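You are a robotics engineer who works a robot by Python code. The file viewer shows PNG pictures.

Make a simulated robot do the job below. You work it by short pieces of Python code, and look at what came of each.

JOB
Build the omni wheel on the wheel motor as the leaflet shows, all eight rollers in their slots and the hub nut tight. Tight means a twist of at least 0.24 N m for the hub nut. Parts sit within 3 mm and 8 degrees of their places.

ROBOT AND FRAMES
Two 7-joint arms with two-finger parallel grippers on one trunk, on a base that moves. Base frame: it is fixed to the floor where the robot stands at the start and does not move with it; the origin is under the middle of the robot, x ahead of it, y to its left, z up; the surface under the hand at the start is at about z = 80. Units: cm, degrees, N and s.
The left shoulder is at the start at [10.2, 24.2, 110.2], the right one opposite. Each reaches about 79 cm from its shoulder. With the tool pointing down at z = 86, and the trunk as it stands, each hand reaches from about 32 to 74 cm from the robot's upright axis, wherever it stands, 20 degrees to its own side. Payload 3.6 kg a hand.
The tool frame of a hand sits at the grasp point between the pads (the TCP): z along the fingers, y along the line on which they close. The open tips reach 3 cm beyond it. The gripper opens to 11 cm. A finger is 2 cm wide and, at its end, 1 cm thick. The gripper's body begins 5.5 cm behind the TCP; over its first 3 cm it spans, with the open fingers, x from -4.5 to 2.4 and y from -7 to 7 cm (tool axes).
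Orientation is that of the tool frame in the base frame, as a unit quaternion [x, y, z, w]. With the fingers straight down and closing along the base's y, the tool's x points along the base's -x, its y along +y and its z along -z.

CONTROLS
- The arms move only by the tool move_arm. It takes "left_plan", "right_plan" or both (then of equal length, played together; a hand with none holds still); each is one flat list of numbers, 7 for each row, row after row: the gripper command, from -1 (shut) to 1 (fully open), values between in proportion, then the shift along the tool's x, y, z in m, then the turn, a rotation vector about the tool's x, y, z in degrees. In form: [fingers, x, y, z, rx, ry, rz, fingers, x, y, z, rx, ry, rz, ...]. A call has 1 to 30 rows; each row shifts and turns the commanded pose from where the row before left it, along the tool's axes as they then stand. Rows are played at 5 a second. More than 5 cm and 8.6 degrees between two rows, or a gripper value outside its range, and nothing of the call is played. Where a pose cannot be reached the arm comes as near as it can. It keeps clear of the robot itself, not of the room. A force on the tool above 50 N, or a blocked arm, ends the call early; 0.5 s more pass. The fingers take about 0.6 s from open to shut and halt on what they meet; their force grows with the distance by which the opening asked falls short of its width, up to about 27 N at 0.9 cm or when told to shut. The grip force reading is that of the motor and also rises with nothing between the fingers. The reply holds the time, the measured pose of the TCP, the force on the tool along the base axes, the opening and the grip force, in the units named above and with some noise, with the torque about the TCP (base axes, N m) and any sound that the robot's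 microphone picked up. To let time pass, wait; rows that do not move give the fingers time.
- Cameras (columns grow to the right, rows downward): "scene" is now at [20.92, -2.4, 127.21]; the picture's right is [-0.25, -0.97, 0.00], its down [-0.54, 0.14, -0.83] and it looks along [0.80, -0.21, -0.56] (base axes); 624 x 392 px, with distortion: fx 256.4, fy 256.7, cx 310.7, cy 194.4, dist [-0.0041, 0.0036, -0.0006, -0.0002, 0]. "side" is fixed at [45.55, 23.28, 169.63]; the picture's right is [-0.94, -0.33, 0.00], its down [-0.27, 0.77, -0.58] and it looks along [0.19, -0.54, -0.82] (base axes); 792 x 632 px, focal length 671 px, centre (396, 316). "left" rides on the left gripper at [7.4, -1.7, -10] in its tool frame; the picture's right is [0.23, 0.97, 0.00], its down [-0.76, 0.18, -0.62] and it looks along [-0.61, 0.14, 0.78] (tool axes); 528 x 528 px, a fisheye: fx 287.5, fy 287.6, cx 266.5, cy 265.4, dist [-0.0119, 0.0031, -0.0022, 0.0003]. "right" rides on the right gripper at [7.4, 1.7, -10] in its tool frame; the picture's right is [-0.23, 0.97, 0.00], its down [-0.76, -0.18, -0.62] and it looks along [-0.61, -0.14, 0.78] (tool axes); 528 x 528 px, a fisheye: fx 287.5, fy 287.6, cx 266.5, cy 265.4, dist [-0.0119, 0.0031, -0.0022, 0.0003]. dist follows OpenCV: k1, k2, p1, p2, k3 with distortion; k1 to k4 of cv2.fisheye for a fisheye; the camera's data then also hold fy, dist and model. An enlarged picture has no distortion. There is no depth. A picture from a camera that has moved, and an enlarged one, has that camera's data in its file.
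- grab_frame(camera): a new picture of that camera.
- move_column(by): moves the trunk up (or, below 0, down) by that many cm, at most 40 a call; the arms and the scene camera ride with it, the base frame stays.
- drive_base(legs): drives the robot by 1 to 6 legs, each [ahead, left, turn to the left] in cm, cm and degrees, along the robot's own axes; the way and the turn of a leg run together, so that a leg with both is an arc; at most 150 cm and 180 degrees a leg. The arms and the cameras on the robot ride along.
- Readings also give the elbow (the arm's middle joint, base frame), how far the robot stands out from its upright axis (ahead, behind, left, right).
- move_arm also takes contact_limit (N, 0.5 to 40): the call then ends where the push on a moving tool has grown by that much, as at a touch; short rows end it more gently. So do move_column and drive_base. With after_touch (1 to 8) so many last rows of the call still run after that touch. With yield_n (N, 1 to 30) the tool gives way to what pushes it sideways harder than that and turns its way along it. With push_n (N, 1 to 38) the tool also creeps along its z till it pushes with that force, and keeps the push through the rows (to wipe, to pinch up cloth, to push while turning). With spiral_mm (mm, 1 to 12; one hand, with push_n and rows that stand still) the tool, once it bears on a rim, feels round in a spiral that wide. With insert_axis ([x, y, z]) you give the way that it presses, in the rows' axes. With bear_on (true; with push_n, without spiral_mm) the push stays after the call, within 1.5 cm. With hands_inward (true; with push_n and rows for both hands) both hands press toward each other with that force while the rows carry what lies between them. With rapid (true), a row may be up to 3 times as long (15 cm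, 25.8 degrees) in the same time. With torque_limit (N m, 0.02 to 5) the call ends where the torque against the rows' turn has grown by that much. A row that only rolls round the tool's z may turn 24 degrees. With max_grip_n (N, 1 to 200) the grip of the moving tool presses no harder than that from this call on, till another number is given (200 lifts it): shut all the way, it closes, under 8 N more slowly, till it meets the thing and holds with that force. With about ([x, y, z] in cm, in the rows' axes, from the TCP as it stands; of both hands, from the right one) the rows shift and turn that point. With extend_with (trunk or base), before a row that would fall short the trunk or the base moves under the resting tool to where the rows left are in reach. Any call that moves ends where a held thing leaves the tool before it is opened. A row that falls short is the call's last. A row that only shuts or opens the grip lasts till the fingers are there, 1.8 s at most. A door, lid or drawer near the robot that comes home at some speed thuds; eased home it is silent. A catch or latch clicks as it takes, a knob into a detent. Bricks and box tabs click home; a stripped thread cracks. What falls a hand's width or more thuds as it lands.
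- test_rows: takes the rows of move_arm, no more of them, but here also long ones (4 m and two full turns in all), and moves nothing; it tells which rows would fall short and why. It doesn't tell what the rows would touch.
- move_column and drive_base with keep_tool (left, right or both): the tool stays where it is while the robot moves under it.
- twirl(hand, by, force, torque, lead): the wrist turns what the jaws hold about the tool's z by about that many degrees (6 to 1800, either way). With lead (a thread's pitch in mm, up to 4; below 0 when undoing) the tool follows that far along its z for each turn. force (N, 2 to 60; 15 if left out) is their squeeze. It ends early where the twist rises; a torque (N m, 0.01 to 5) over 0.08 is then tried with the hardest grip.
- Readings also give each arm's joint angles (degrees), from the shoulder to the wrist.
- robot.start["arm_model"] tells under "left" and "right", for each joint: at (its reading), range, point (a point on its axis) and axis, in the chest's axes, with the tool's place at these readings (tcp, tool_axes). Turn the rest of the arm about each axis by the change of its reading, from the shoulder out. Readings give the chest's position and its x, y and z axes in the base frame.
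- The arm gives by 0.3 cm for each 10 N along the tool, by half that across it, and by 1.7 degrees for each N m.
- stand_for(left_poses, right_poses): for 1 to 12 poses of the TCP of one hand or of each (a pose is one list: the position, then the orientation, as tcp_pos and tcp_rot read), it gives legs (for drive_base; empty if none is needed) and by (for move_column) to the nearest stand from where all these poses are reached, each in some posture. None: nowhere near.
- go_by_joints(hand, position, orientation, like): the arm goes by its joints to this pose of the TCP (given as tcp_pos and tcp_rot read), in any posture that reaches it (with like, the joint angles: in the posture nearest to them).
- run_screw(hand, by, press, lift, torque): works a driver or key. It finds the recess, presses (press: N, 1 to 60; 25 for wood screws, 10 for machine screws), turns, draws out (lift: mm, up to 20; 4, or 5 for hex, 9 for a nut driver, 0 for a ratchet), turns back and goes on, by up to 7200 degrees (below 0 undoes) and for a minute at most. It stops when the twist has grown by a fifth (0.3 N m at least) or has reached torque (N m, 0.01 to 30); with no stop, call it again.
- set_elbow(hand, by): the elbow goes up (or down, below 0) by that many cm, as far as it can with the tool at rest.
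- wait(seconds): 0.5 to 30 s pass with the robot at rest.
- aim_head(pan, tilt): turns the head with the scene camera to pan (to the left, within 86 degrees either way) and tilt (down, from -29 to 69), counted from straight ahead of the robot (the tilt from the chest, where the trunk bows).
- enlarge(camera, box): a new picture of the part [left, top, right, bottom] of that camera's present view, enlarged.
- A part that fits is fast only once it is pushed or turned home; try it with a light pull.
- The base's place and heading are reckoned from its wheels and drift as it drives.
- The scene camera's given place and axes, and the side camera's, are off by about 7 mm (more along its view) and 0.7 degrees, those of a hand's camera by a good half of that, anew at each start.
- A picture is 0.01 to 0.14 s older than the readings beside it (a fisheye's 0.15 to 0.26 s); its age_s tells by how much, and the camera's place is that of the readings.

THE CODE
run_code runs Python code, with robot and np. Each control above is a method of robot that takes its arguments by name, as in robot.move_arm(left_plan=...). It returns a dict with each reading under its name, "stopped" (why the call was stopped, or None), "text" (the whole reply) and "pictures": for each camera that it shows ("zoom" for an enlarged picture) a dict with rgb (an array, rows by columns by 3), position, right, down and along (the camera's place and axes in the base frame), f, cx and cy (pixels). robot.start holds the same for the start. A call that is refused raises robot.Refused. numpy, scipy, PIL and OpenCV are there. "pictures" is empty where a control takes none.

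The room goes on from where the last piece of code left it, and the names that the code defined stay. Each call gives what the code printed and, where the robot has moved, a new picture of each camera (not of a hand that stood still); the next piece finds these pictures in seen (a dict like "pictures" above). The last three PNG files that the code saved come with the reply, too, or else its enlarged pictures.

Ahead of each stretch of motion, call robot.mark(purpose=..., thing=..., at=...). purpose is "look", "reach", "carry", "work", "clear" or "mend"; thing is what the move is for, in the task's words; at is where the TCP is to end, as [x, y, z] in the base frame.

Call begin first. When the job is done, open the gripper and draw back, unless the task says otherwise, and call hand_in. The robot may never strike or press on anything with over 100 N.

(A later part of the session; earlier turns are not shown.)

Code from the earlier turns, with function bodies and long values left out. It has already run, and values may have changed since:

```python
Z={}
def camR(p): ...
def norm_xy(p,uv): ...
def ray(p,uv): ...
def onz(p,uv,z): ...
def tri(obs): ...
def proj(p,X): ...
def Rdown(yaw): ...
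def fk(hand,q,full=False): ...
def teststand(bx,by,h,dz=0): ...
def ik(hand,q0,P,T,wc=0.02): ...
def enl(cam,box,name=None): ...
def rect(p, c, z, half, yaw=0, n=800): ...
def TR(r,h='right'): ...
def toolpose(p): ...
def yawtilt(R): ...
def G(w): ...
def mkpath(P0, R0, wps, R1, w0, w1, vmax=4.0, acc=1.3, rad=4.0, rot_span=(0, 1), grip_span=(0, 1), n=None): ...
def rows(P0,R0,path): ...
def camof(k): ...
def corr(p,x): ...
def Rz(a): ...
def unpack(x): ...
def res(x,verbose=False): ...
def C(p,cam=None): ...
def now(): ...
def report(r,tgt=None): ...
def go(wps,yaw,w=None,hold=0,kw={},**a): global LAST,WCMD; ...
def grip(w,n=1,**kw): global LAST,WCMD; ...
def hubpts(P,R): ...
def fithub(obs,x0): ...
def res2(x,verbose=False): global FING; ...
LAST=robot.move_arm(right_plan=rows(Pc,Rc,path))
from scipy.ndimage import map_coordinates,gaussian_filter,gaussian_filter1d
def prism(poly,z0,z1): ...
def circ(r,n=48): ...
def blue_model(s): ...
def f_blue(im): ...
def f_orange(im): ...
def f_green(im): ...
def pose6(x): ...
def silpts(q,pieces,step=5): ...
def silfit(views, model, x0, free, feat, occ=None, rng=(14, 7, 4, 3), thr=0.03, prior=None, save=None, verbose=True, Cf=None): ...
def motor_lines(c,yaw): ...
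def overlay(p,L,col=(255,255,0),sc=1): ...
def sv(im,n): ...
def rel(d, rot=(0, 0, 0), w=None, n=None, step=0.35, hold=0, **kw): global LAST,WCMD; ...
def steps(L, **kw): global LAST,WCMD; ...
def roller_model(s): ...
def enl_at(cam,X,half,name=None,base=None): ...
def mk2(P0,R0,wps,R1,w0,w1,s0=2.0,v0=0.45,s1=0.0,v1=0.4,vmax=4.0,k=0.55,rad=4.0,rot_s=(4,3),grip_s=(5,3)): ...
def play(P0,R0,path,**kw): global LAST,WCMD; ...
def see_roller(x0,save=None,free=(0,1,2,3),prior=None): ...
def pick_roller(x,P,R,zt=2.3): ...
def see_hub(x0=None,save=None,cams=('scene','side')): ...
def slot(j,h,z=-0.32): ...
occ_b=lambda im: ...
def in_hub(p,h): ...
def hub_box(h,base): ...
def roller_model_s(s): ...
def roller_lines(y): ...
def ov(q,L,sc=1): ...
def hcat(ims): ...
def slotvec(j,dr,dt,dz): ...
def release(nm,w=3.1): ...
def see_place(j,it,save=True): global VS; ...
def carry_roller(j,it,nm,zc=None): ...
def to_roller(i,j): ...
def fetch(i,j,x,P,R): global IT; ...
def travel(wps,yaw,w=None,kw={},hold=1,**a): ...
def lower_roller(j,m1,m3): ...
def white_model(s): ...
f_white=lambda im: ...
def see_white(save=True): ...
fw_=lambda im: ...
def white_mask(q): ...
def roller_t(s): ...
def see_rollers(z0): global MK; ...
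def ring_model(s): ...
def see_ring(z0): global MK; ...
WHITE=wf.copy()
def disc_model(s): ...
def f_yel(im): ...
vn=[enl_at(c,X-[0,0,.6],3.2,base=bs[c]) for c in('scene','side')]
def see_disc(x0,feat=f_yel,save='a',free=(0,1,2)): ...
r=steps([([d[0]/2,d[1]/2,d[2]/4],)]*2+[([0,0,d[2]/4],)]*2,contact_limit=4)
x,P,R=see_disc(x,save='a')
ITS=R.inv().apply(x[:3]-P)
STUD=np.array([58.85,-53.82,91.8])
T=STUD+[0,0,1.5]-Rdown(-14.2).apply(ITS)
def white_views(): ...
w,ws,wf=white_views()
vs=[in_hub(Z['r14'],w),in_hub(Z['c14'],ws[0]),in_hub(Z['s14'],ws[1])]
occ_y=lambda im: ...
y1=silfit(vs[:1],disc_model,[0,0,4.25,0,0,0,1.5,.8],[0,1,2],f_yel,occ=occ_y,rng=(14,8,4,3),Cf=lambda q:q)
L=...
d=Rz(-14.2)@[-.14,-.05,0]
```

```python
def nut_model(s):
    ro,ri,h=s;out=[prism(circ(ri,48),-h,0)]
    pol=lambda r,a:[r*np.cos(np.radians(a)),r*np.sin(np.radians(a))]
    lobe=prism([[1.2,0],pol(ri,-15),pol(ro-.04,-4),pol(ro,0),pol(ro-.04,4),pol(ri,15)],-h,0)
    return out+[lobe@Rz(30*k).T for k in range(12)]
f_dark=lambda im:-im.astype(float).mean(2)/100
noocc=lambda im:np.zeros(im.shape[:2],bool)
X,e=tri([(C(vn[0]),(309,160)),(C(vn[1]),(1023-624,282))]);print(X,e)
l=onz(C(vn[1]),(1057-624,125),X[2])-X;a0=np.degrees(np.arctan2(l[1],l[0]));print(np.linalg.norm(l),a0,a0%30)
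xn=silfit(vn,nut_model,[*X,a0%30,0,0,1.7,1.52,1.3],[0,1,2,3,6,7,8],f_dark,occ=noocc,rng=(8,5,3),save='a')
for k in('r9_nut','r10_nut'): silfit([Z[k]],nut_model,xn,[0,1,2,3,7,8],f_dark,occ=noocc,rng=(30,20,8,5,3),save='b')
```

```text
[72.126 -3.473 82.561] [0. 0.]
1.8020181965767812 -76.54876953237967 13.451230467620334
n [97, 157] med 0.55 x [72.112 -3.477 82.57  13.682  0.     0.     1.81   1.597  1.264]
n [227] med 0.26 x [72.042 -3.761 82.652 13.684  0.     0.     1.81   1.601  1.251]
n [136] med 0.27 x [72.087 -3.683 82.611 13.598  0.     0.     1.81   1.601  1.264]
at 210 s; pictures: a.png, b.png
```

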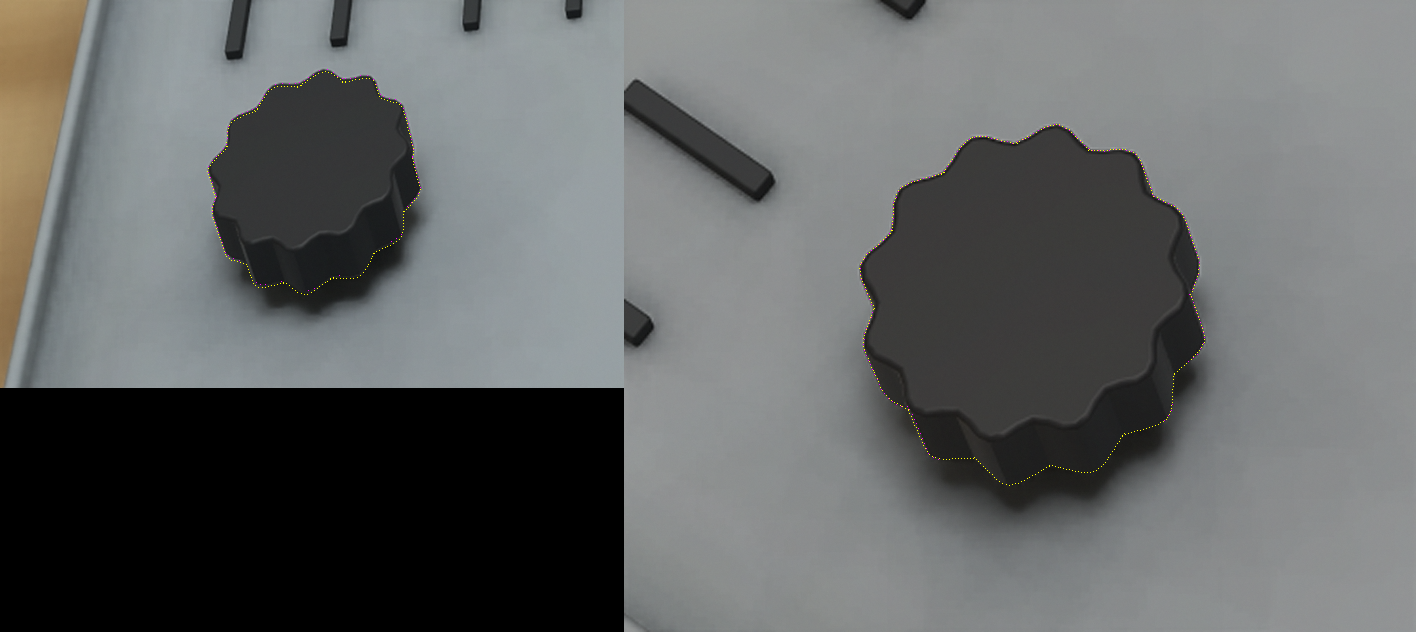

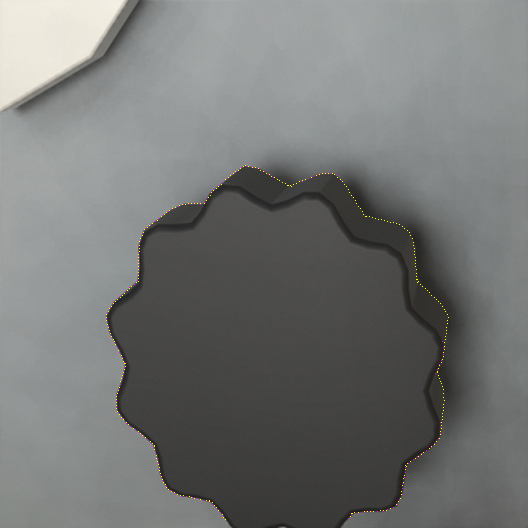

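```python
release('washer',4.4)
P,R=now();robot.mark(purpose='reach',thing='hub nut',at=[72.08,-3.65,84.0])
travel([[P[0],P[1],98],[72.08,-3.65,94],[72.08,-3.65,86.4]],-1.3,w=5.2,s0=0.6,s1=.6,v1=.33,rad=3,hold=2)
def see_nut(x0,save='a',free=(0,1,2,3),rng=(24,12,5,3)):
    p=enl_at('right',x0[:3]-[0,0,.6],3.4)
    x=silfit([p],nut_model,x0,free,f_dark,rng=rng,save=save)
    P,R=toolpose(p);print('   in tool',R.inv().apply(x[:3]-P),'dyaw',x[3]-yawtilt(R)[0]);return x,P,R
xn[1]=-3.65
x,P,R=see_nut(xn)
```

```text
t 210.2 stop None | P [ 58.734 -53.76   93.614] yaw/tilt [-14.09    0.065  -0.185] | tcp [58.86, -53.89, 93.58] F [0.0, -0.1, -0.5] T [0.04, 0.01, 0.0] w 4.44 gf 0.0 q [99.0, 82.1, -80.5, 105.6, 129.9, -117.1, 68.7]
    ['right_mean force: [-0.58, 0.21, 0.64]', "right joints allow a turn about the tool's z of: [100.0, -240.0]"]
rows 26
t 215.5 stop None | P [72.15  -3.704 86.468] yaw/tilt [-1.251 -0.049  0.262] | tcp [72.14, -3.82, 86.7] F [-0.6, 0.5, 0.7] T [-0.02, 0.01, 0.03] w 5.02 gf 0.0 q [95.3, 1.0, -87.7, 77.2, 117.0, -109.5, 104.4]
   err [ 0.07  -0.054  0.068]
    ['right_mean force: [0.12, -0.31, -0.09]', "right joints allow a turn about the tool's z of: [100.0, -290.0]"]
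n [127] med 0.23 x [72.08  -3.64  82.679 13.711  0.     0.     1.81   1.597  1.264]
   in tool [0.074 0.046 3.789] dyaw 14.962278797530166
at 216 s; pictures: scene, right, side, a.png
```

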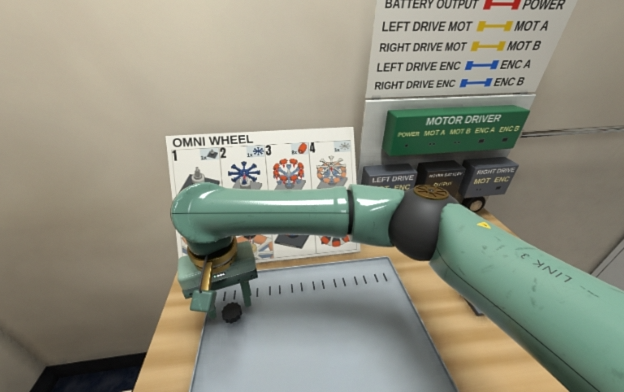

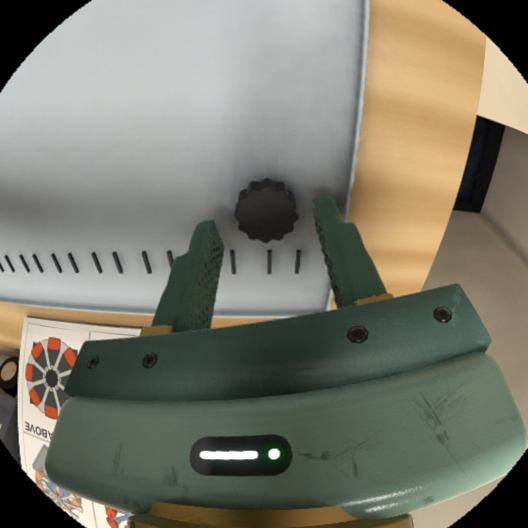

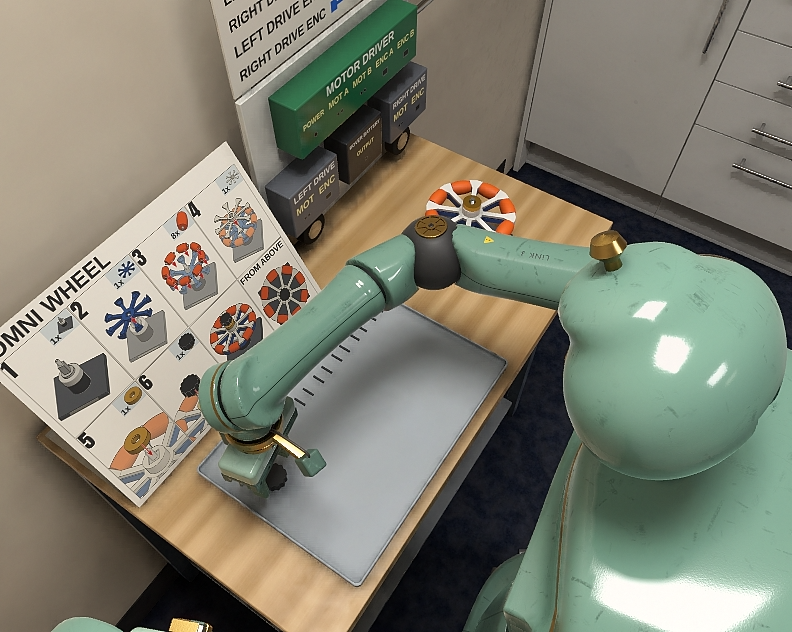

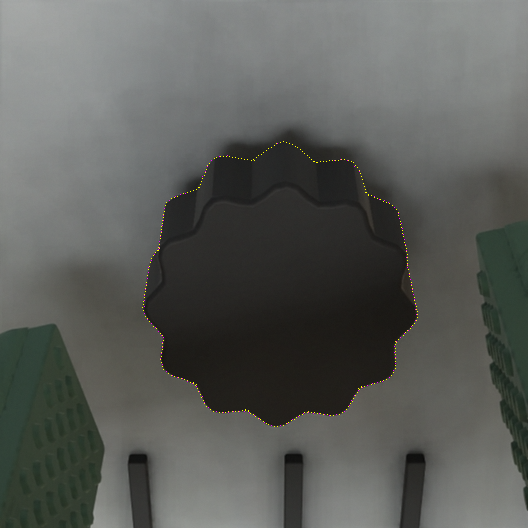

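```python
d=x[:3]-(P+R.apply([0.05,0.015,1.42]))
r=steps([([d[0]/2,d[1]/2,d[2]/6],)]*2+[([0,0,d[2]/6],)]*4+[([0,0,0],)],contact_limit=4)
assert r['stopped'] is None
x,P,R=see_nut(x);it=R.inv().apply(x[:3]-P)
if abs(it[0]-.05)<.07 and abs(it[1])<.15:
    grip(0,max_grip_n=20)
    x,P,R=see_nut(x,free=range(6));ITN=R.inv().apply(x[:3]-P)
```

```text
t 217.2 stop None | P [72.131 -3.726 84.257] yaw/tilt [-1.259 -0.116  0.258] | tcp [72.25, -3.84, 84.16] F [-0.2, 0.5, -0.2] T [0.03, 0.0, 0.03] w 5.02 gf 0.0 q [91.6, 0.7, -87.3, 75.8, 112.9, -108.5, 102.9]
   err [ 0.002 -0.063  0.157]
    ["right joints allow a turn about the tool's z of: [110.0, -290.0]"]
n [113] med 0.23 x [72.066 -3.66  82.797 13.633  0.     0.     1.81   1.597  1.264]
   in tool [0.069 0.058 1.459] dyaw 14.89179528098034
t 218.6 stop None | P [72.209 -3.754 84.186] yaw/tilt [-1.34  -0.006  0.157] | tcp [72.04, -3.88, 84.15] F [-0.8, -0.5, 1.4] T [-0.03, 0.04, -0.02] w 3.31 gf 16.2 q [91.7, 0.7, -87.3, 75.9, 113.1, -108.6, 103.0]
    ['right_mean force: [-0.23, -0.14, 0.72]', "right joints allow a turn about the tool's z of: [110.0, -290.0]"]
n [68] med 0.7 x [71.637 -3.433 83.348  6.894  3.022 -9.3    1.81   1.597  1.264]
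   in tool [0.58  0.305 0.838] dyaw 8.23432006061209
at 219 s; pictures: scene, right, side, a.png
```

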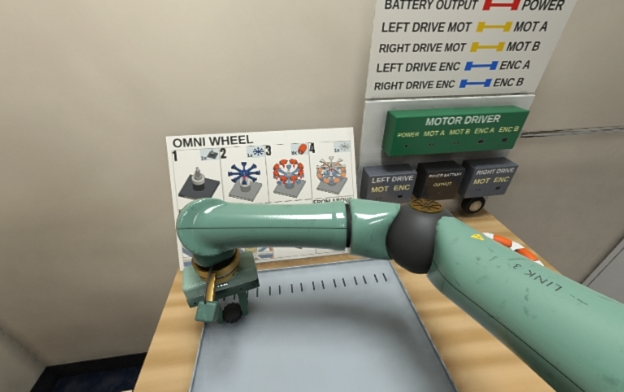

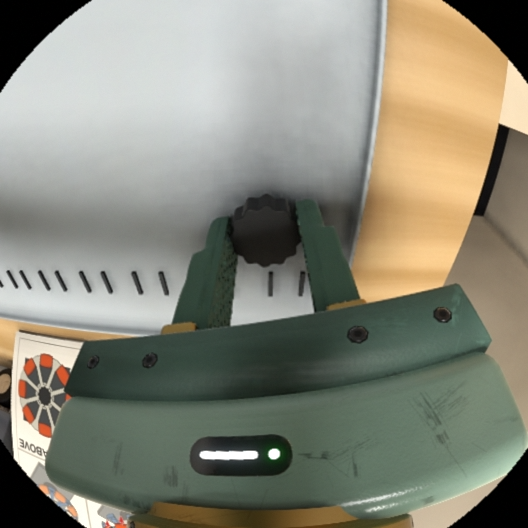

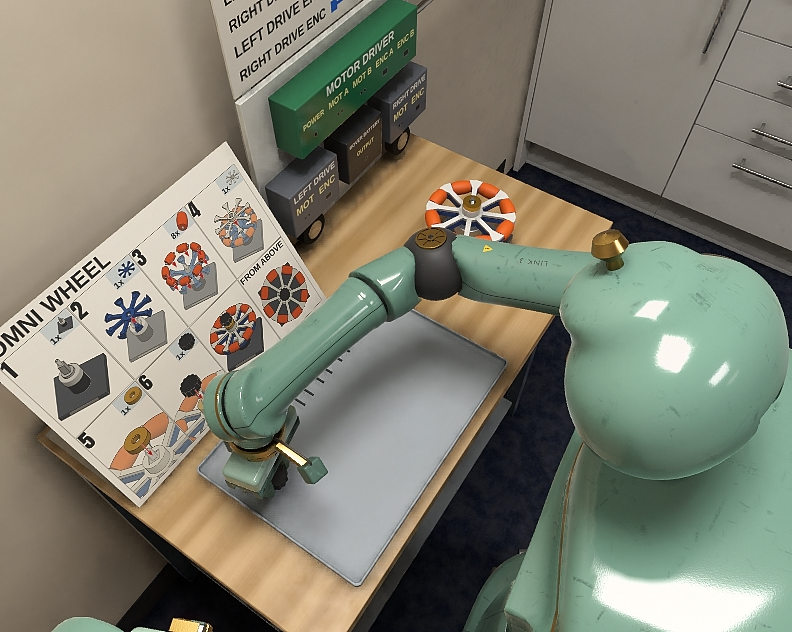

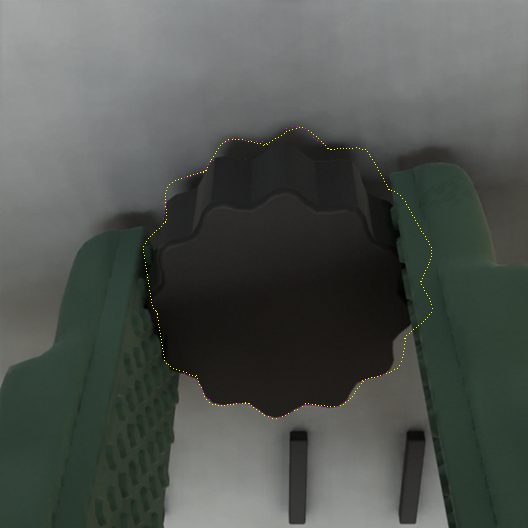

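```python
ITN=np.array([.069,.015,1.46]);yaw=73.7
T=STUD+[0,0,2.32+.6]-Rdown(yaw).apply(ITN)
robot.mark(purpose='carry',thing='hub nut',at=[float(T[0]),float(T[1]),95.5])
P,R=now()
travel([[P[0],P[1],96.5],[T[0],T[1],99.5],T],yaw,s0=0.6,s1=0.4,v1=.33,rad=4,hold=2,rot_s=(5,3.5))
def nut_views():
    P,R=now();X=P+R.apply(ITN)
    pv=[enl('right',[200,160,330,290]),enl_at('scene',X-[0,0,1.6],4.0),enl_at('side',X-[0,0,1.6],4.0)]
    w,ws,wf=white_views()
    vs=[in_hub(pv[0],w),in_hub(pv[1],ws[0]),in_hub(pv[2],ws[1])]
    Pw,Rw=pose6(w);a=Rw.T@(X-Pw);print('nut top in white frame by the grip',a)
    sv(hcat([q['rgb'] for q in vs]),'b');return vs,a,yawtilt(R)[0]-w[3]
vs,a,dy=nut_views()
y1=silfit(vs[:1],nut_model,[*a,dy+15,0,0,*xn[6:]],[0,1,2,3],f_dark,rng=(6,4,3),Cf=lambda q:q)
y=silfit(vs,nut_model,y1,range(6),f_dark,rng=(10,6,4),Cf=lambda q:q,save='a')
```

```text
rows 26
t 223.9 stop None | P [ 58.811 -53.914  96.315] yaw/tilt [73.744 -0.123  0.15 ] | tcp [58.71, -53.78, 96.24] F [-0.1, 0.1, 0.1] T [-0.01, -0.02, 0.0] w 3.31 gf 16.1 q [74.2, 79.1, -47.5, 104.9, 136.8, -132.0, -10.0]
   err [-0.073 -0.156  0.135]
    ['right_mean force: [0.06, 0.33, -0.7]', "right joints allow a turn about the tool's z of: [180.0, -180.0]"]
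n [481, 747] med 0.51 x [ 58.867 -53.743  89.041 -14.227  -0.184   0.091   7.129   1.698   7.456   0.391]
n [352] med 0.31 x [ 58.944 -53.992  89.073 -14.305   0.133   0.463   7.129   1.698   7.456   0.391]
nut top in white frame by the grip [-0.188  0.021  5.781]
n [106] med 0.25 x [ -0.181  -0.071   5.826 103.127   0.      0.      1.81    1.597   1.264]
n [105, 60, 100] med 0.73 x [ -0.174  -0.07    5.856 102.765  -0.399  -1.18    1.81    1.597   1.264]
at 224 s; pictures: scene, right, side, c.png, b.png, a.png
```

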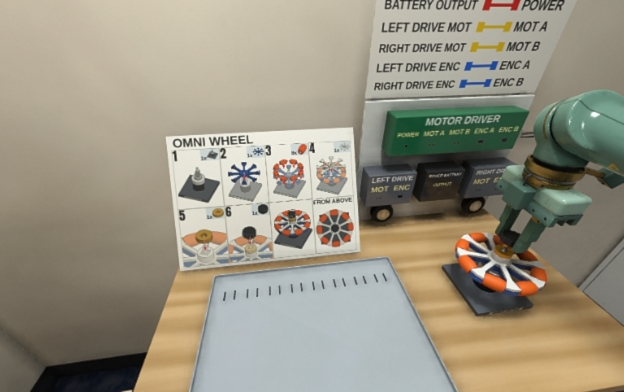

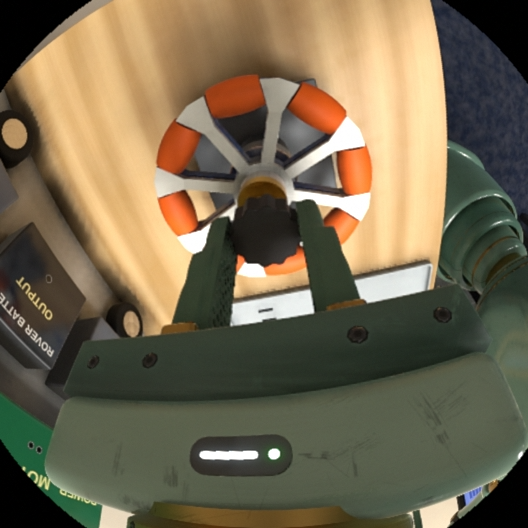

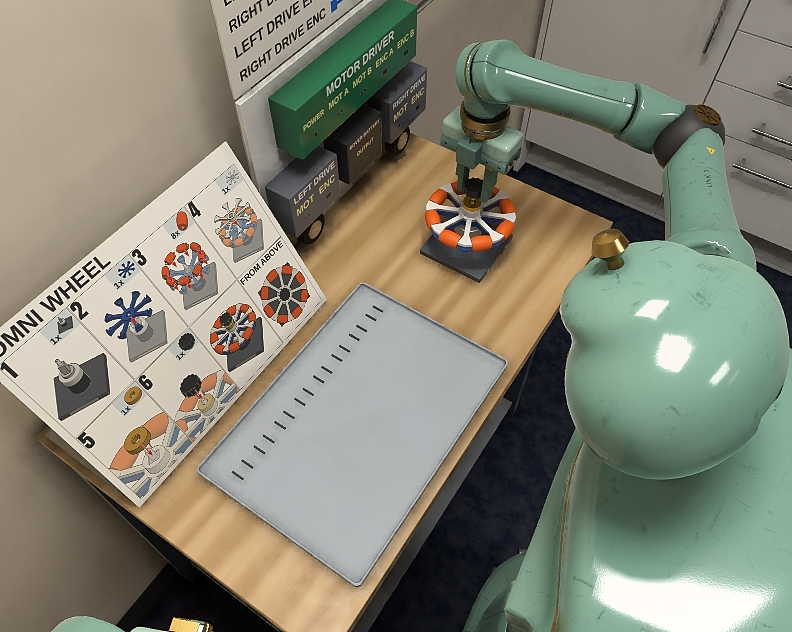

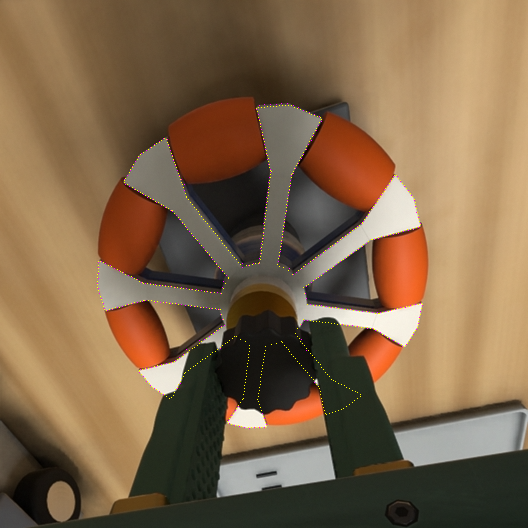

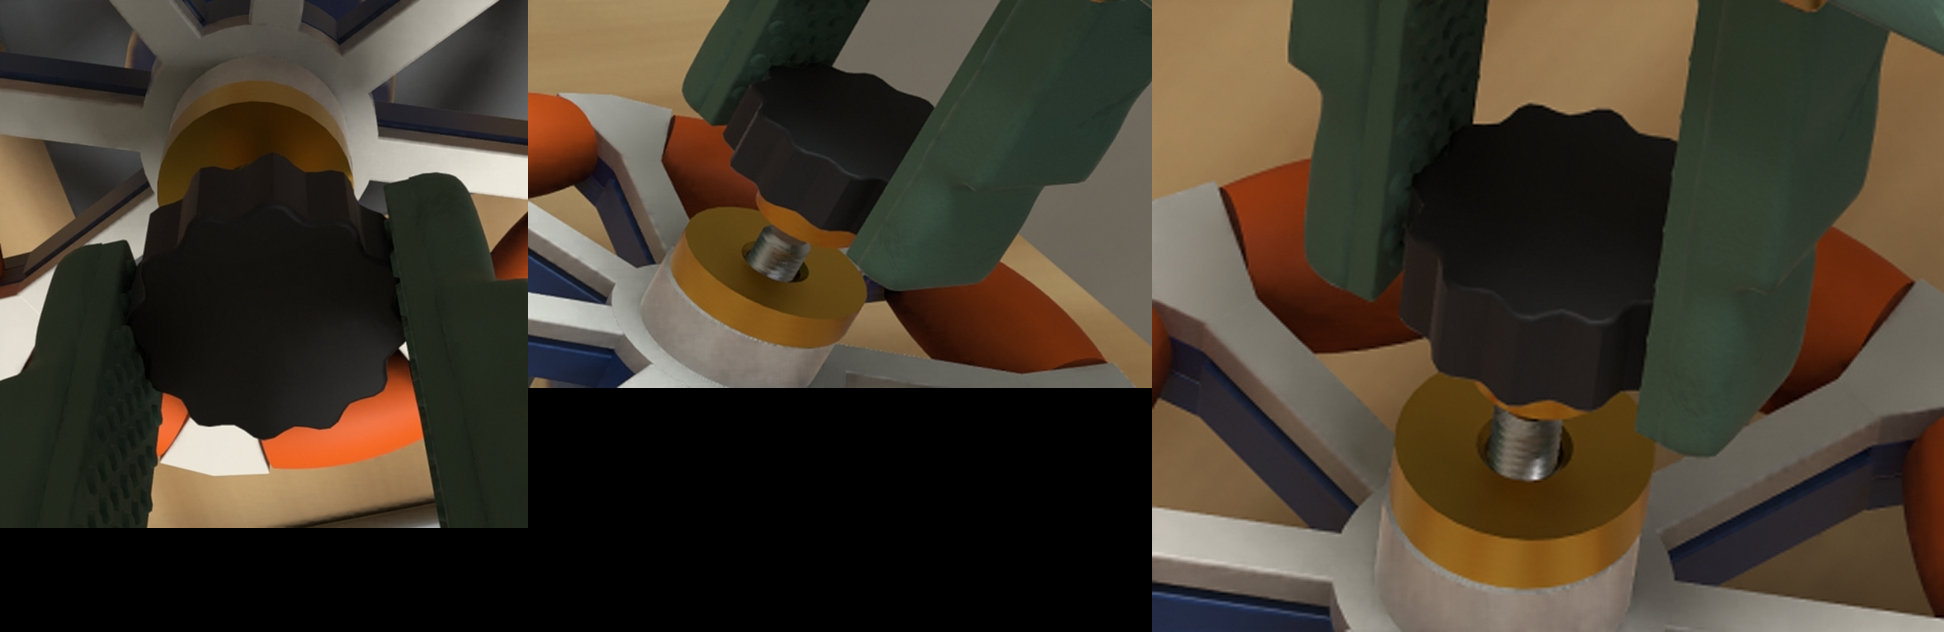

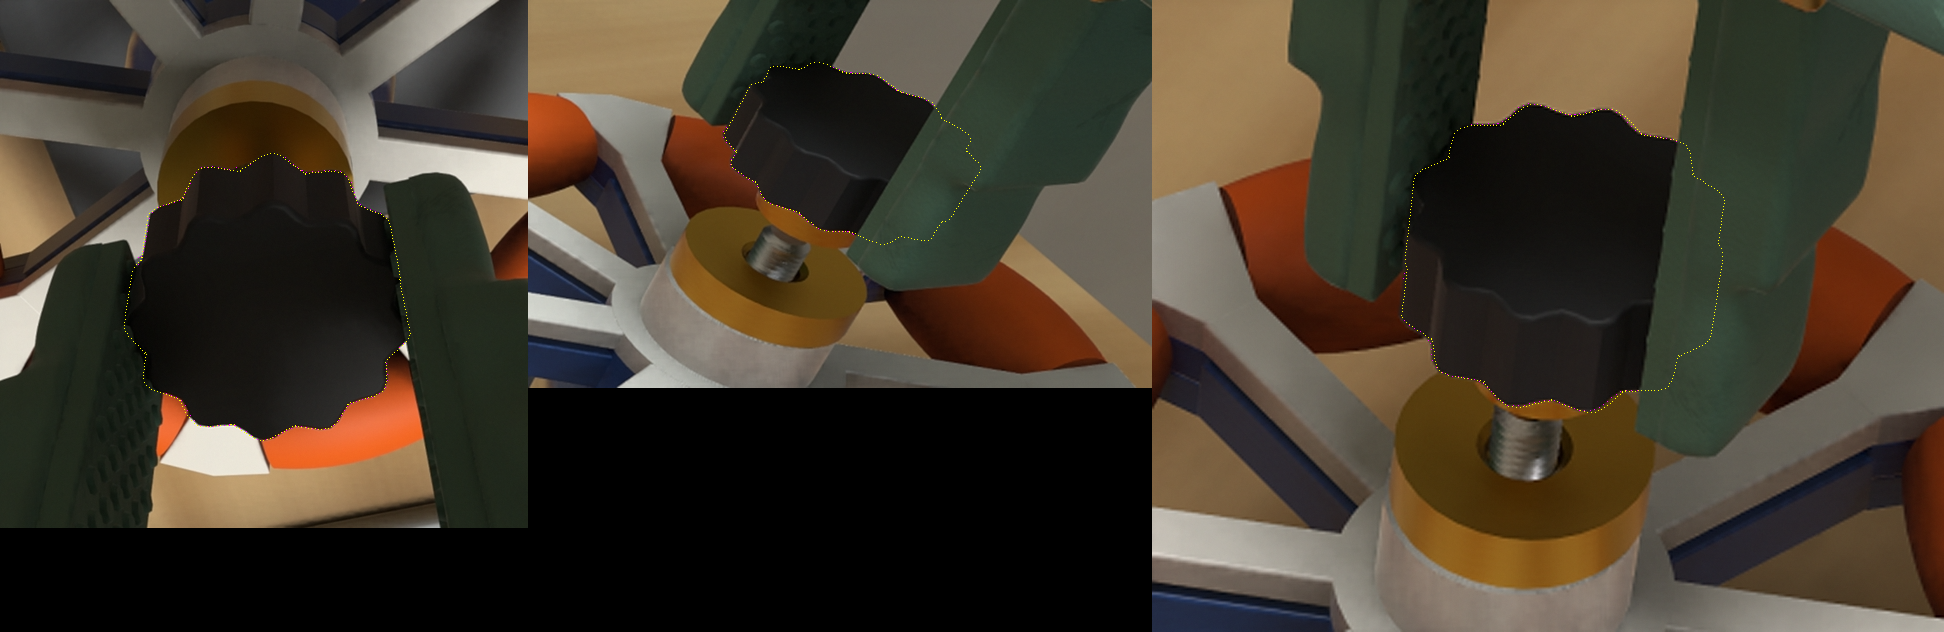

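```python
print('stud side',onz(vs[2],(1525-1152,452),2.13),'scene',onz(vs[1],(776-528,260),2.13))
d=Rz(-14.2)@[.15,0.02,0]
steps([(d+[0,0,-.15],),([0,0,-.2],),([0,0,-.15],)]+[([0,0,-.1],)]*7,contact_limit=3)
vs,a,dy=nut_views()
y=silfit(vs,nut_model,[*(a+[0,-.09,.05]),dy+15,0,0,*xn[6:]],range(6),f_dark,rng=(14,10,6,4),Cf=lambda q:q,save='a')
```

```text
stud side [-0.053 -0.019  2.13 ] scene [ 0.044 -0.164  2.13 ]
t 226.2 stop stopped in row 9 (right hand): the force on the tool changed by as much as was asked; the commanded pose now lies on the row's line, as far along as the tool got | P [ 58.872 -53.633  95.382] yaw/tilt [73.791 -0.042  0.08 ] | tcp [58.92, -53.84, 95.42] F [-2.7, -0.4, 1.6] T [-0.03, 0.1, 0.04] w 3.31 gf 16.8 q [72.7, 79.0, -47.4, 104.9, 134.9, -130.0, -11.4]
   err [-0.09   0.298  0.267]
    ["right joints allow a turn about the tool's z of: [190.0, -180.0]", "stopped in row 9 (right hand): the force on the tool changed by as much as was asked; the commanded pose now lies on the row's line, as far along as the tool got"]
n [473, 748] med 0.51 x [ 58.869 -53.767  89.019 -14.252  -0.175   0.06    7.129   1.698   7.456   0.391]
n [362] med 0.3 x [ 58.846 -53.731  88.977 -14.265   0.1     0.259   7.129   1.698   7.456   0.391]
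nut top in white frame by the grip [-0.03   0.055  4.944]
n [74, 57, 98] med 0.49 x [ -0.03   -0.01    4.964 103.036  -0.357  -0.863   1.81    1.597   1.264]
at 226 s; pictures: scene, right, side, c.png, b.png, a.png
```

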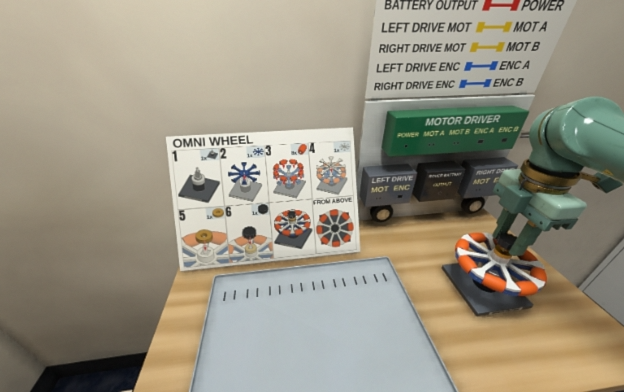

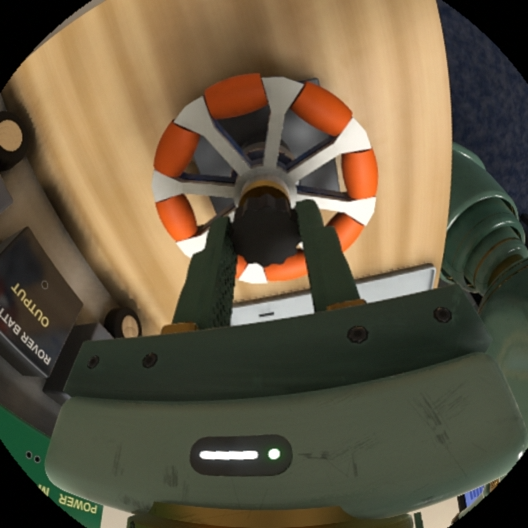

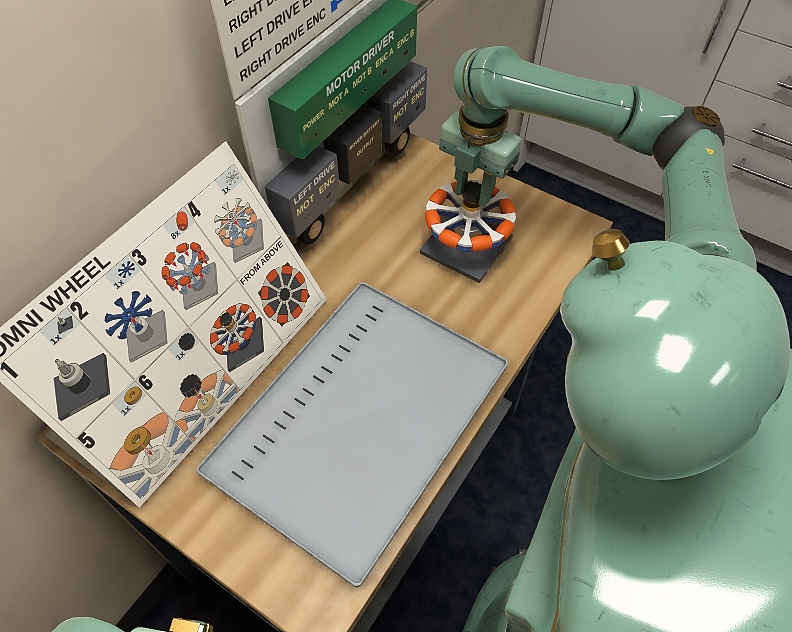

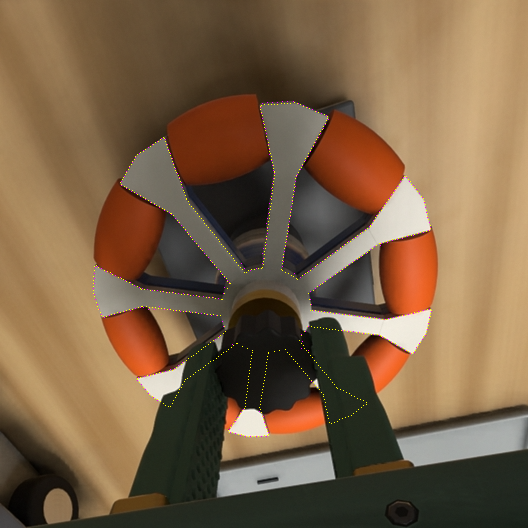

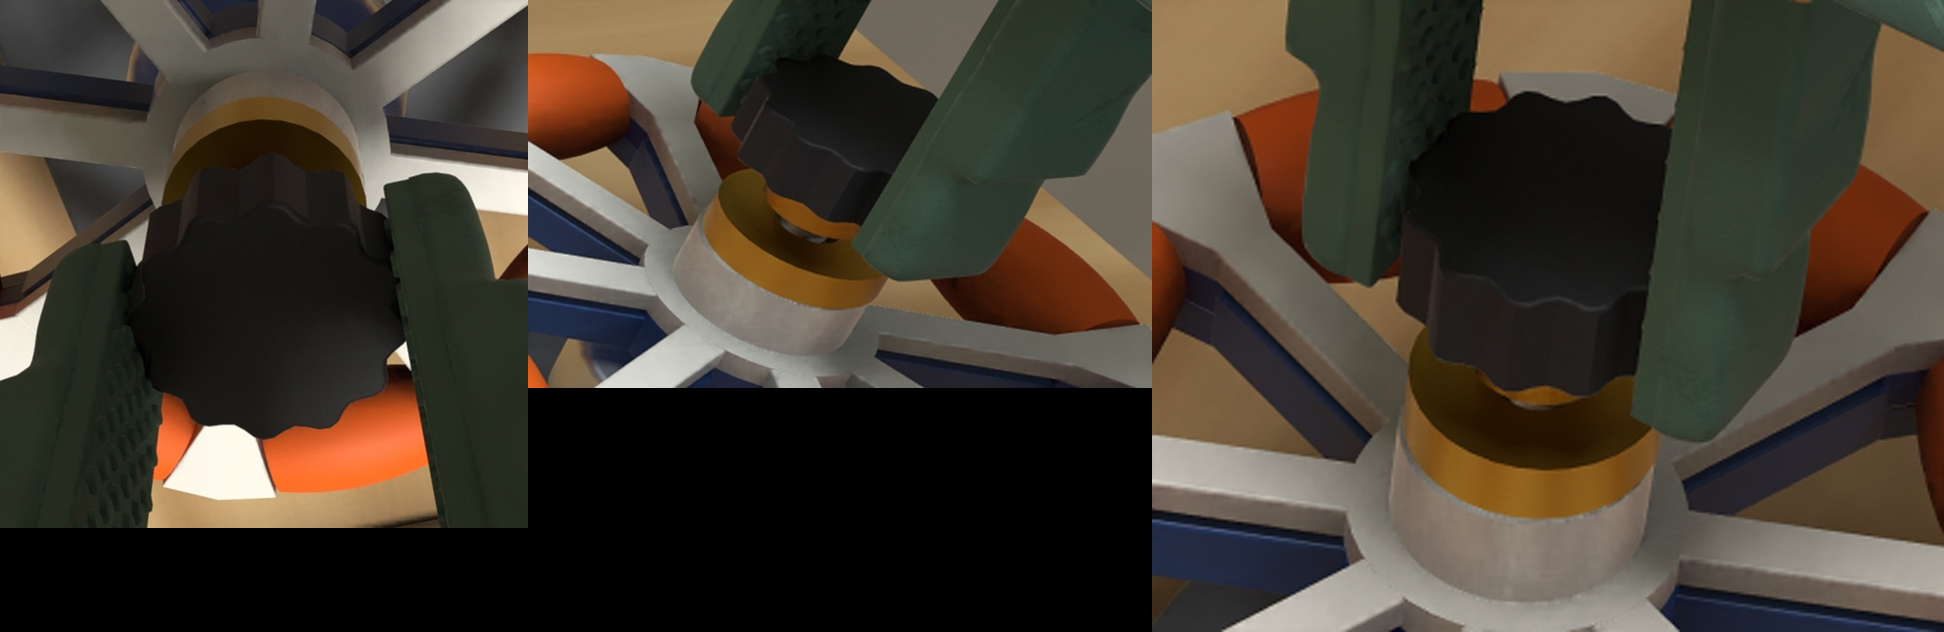

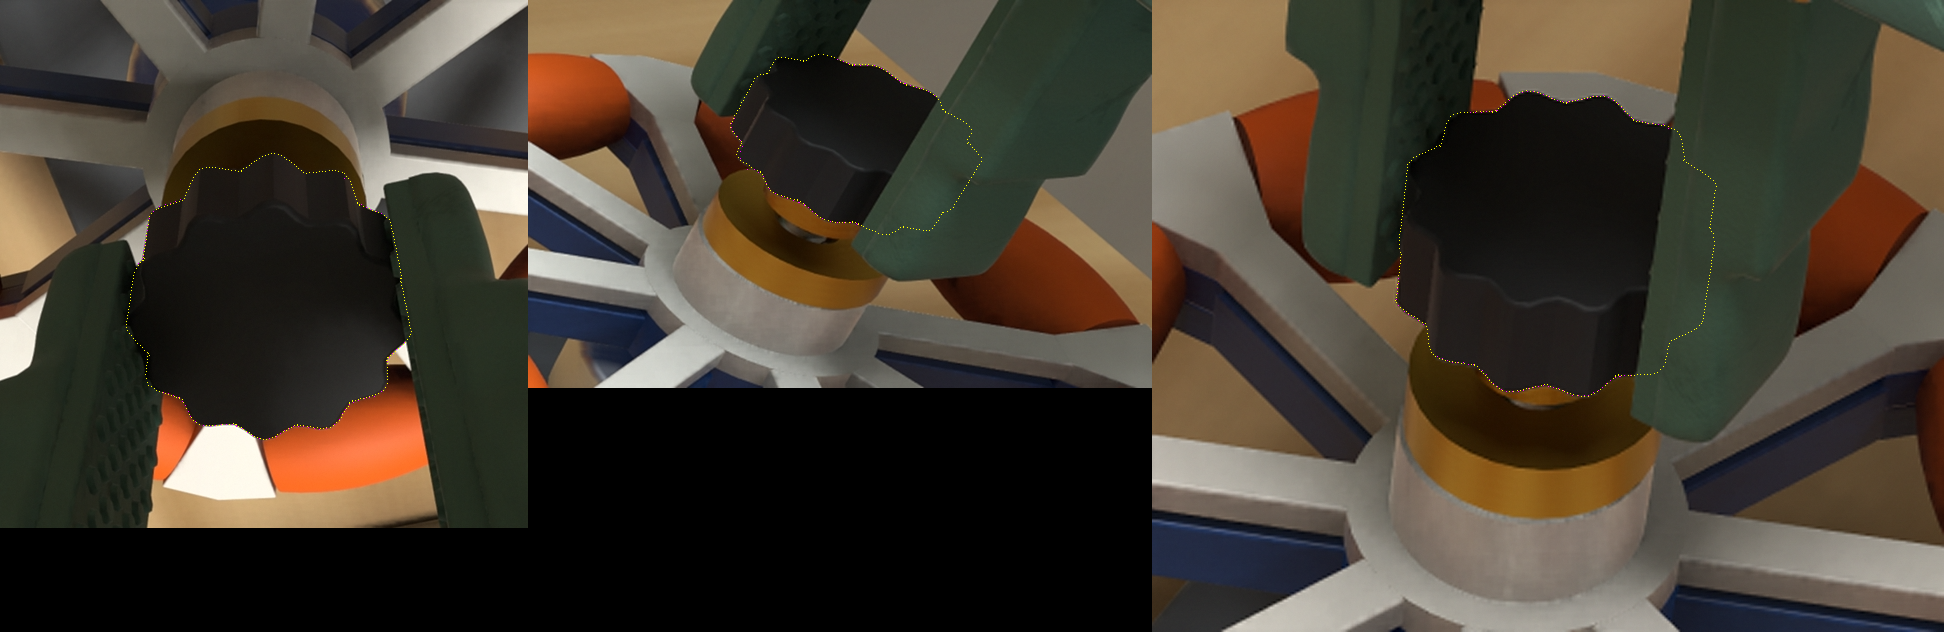

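```python
P,R=now();robot.mark(purpose='work',thing='hub nut',at=[58.88,-53.82,94.9])
LAST=robot.move_arm(right_plan=[-1,0,0,0,0,0,12.0]*14,push_n=4,torque_limit=0.15);report(LAST)
vs,a,dy=nut_views()
y=silfit(vs,nut_model,[-.03,-.04,a[2],dy+15,0,0,*xn[6:]],range(6),f_dark,rng=(14,10,6,4),Cf=lambda q:q,save='a')
```

```text
t 229.7 stop None | P [ 58.992 -54.014  95.362] yaw/tilt [-94.52    0.021  -0.404] | tcp [58.78, -54.09, 95.37] F [-1.6, -4.0, 2.3] T [0.03, 0.2, 0.06] w 3.32 gf 15.8 q [86.6, 80.7, -63.7, 105.0, 133.4, -125.0, 153.8]
    ["right joints allow a turn about the tool's z of: [20.0, -350.0]"]
n [474, 755] med 0.49 x [ 58.869 -53.757  89.028 -14.245  -0.174   0.059   7.129   1.698   7.456   0.391]
n [380] med 0.28 x [ 59.049 -53.896  89.015 -14.482  -0.233  -0.64    7.129   1.698   7.456   0.391]
nut top in white frame by the grip [ 0.013 -0.116  4.886]
n [74, 68, 113] med 0.41 x [ -0.026  -0.043   4.87  -64.843  -0.753  -0.94    1.81    1.597   1.264]
at 230 s; pictures: scene, right, side, c.png, b.png, a.png
```

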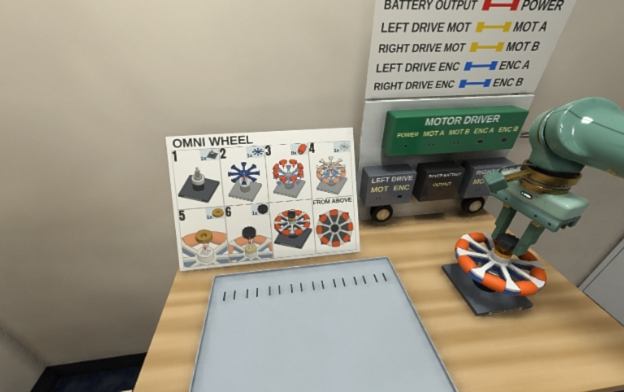

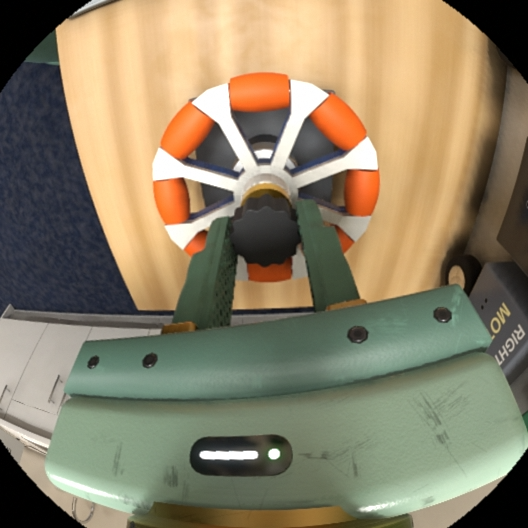

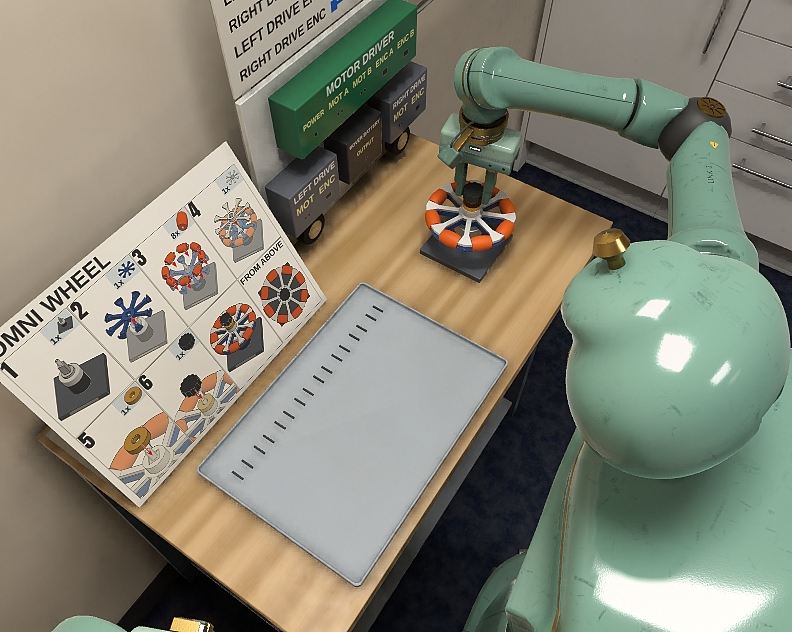

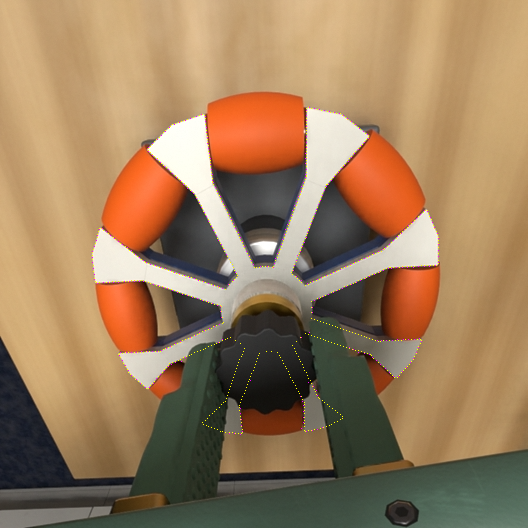

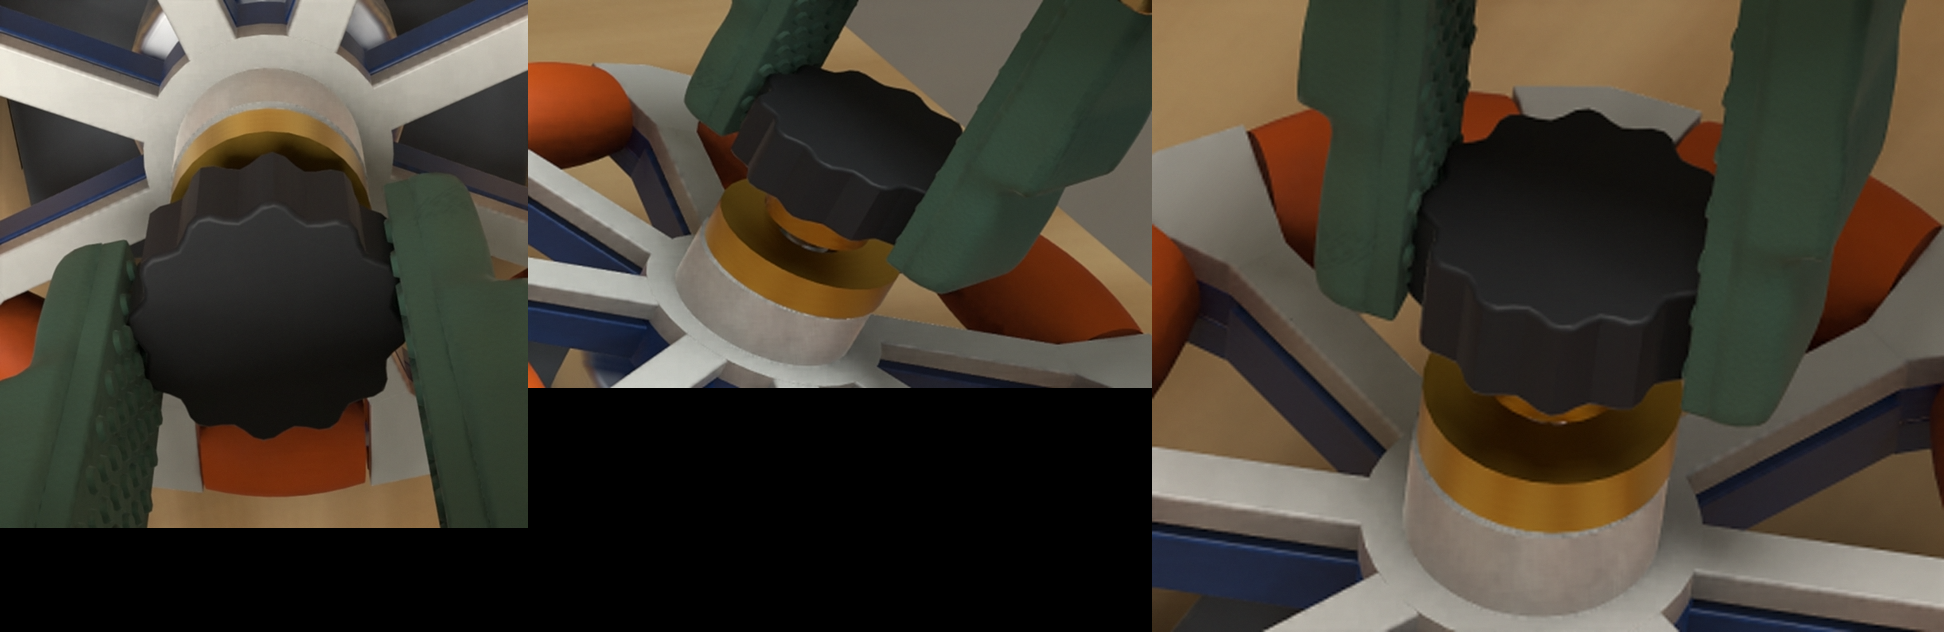

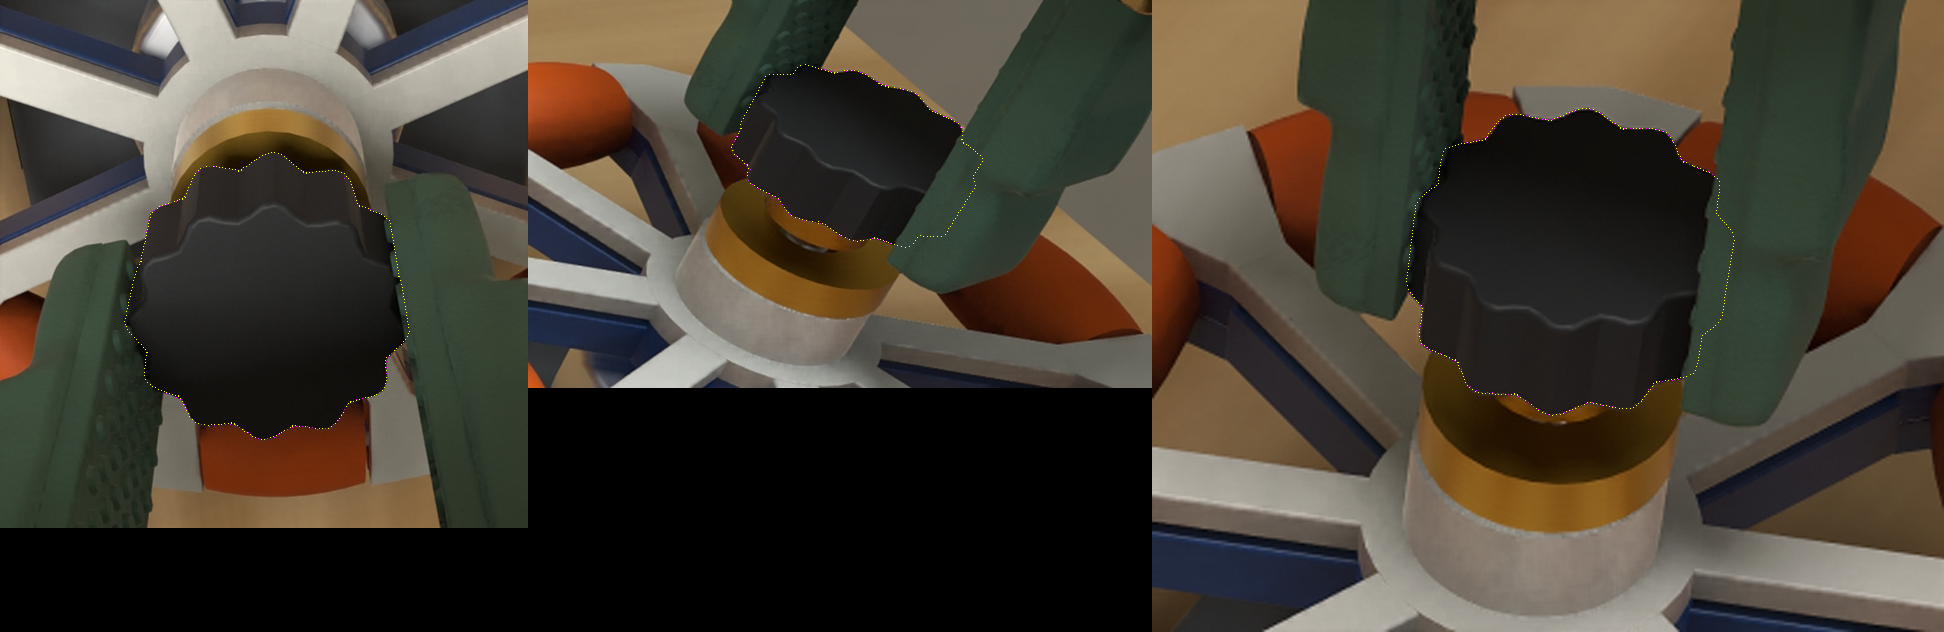

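```python
steps([([-.02,-.03,.1],),([0,-.02,.1],),([0,0,0],),([0,0,0],),([0,0,0],)])
vs,a,dy=nut_views()
y=silfit(vs,nut_model,[-.03,-.04,a[2],dy+15,0,0,*xn[6:]],range(6),f_dark,rng=(14,10,6,4),Cf=lambda q:q)
```

```text
t 230.8 stop None | P [ 59.    -54.013  95.364] yaw/tilt [-94.571   0.056  -0.411] | tcp [58.78, -54.09, 95.37] F [-3.2, -3.6, -2.7] T [-0.04, 0.16, 0.01] w 3.31 gf 16.3 q [86.7, 80.7, -63.8, 105.1, 133.5, -125.0, 154.0]
   err [ 0.027  0.051 -0.198]
    ['right_mean force: [-3.23, -3.46, -2.44]', "right joints allow a turn about the tool's z of: [20.0, -350.0]"]
n [478, 752] med 0.51 x [ 58.869 -53.753  89.032 -14.249  -0.172   0.055   7.129   1.698   7.456   0.391]
n [386] med 0.27 x [ 59.048 -53.878  89.016 -14.243  -0.141  -0.37    7.129   1.698   7.456   0.391]
nut top in white frame by the grip [ 0.01  -0.11   4.887]
n [71, 68, 112] med 0.45 x [ -0.027  -0.039   4.874 -65.012  -0.689  -0.947   1.81    1.597   1.264]
at 231 s; pictures: scene, side, c.png, b.png
```

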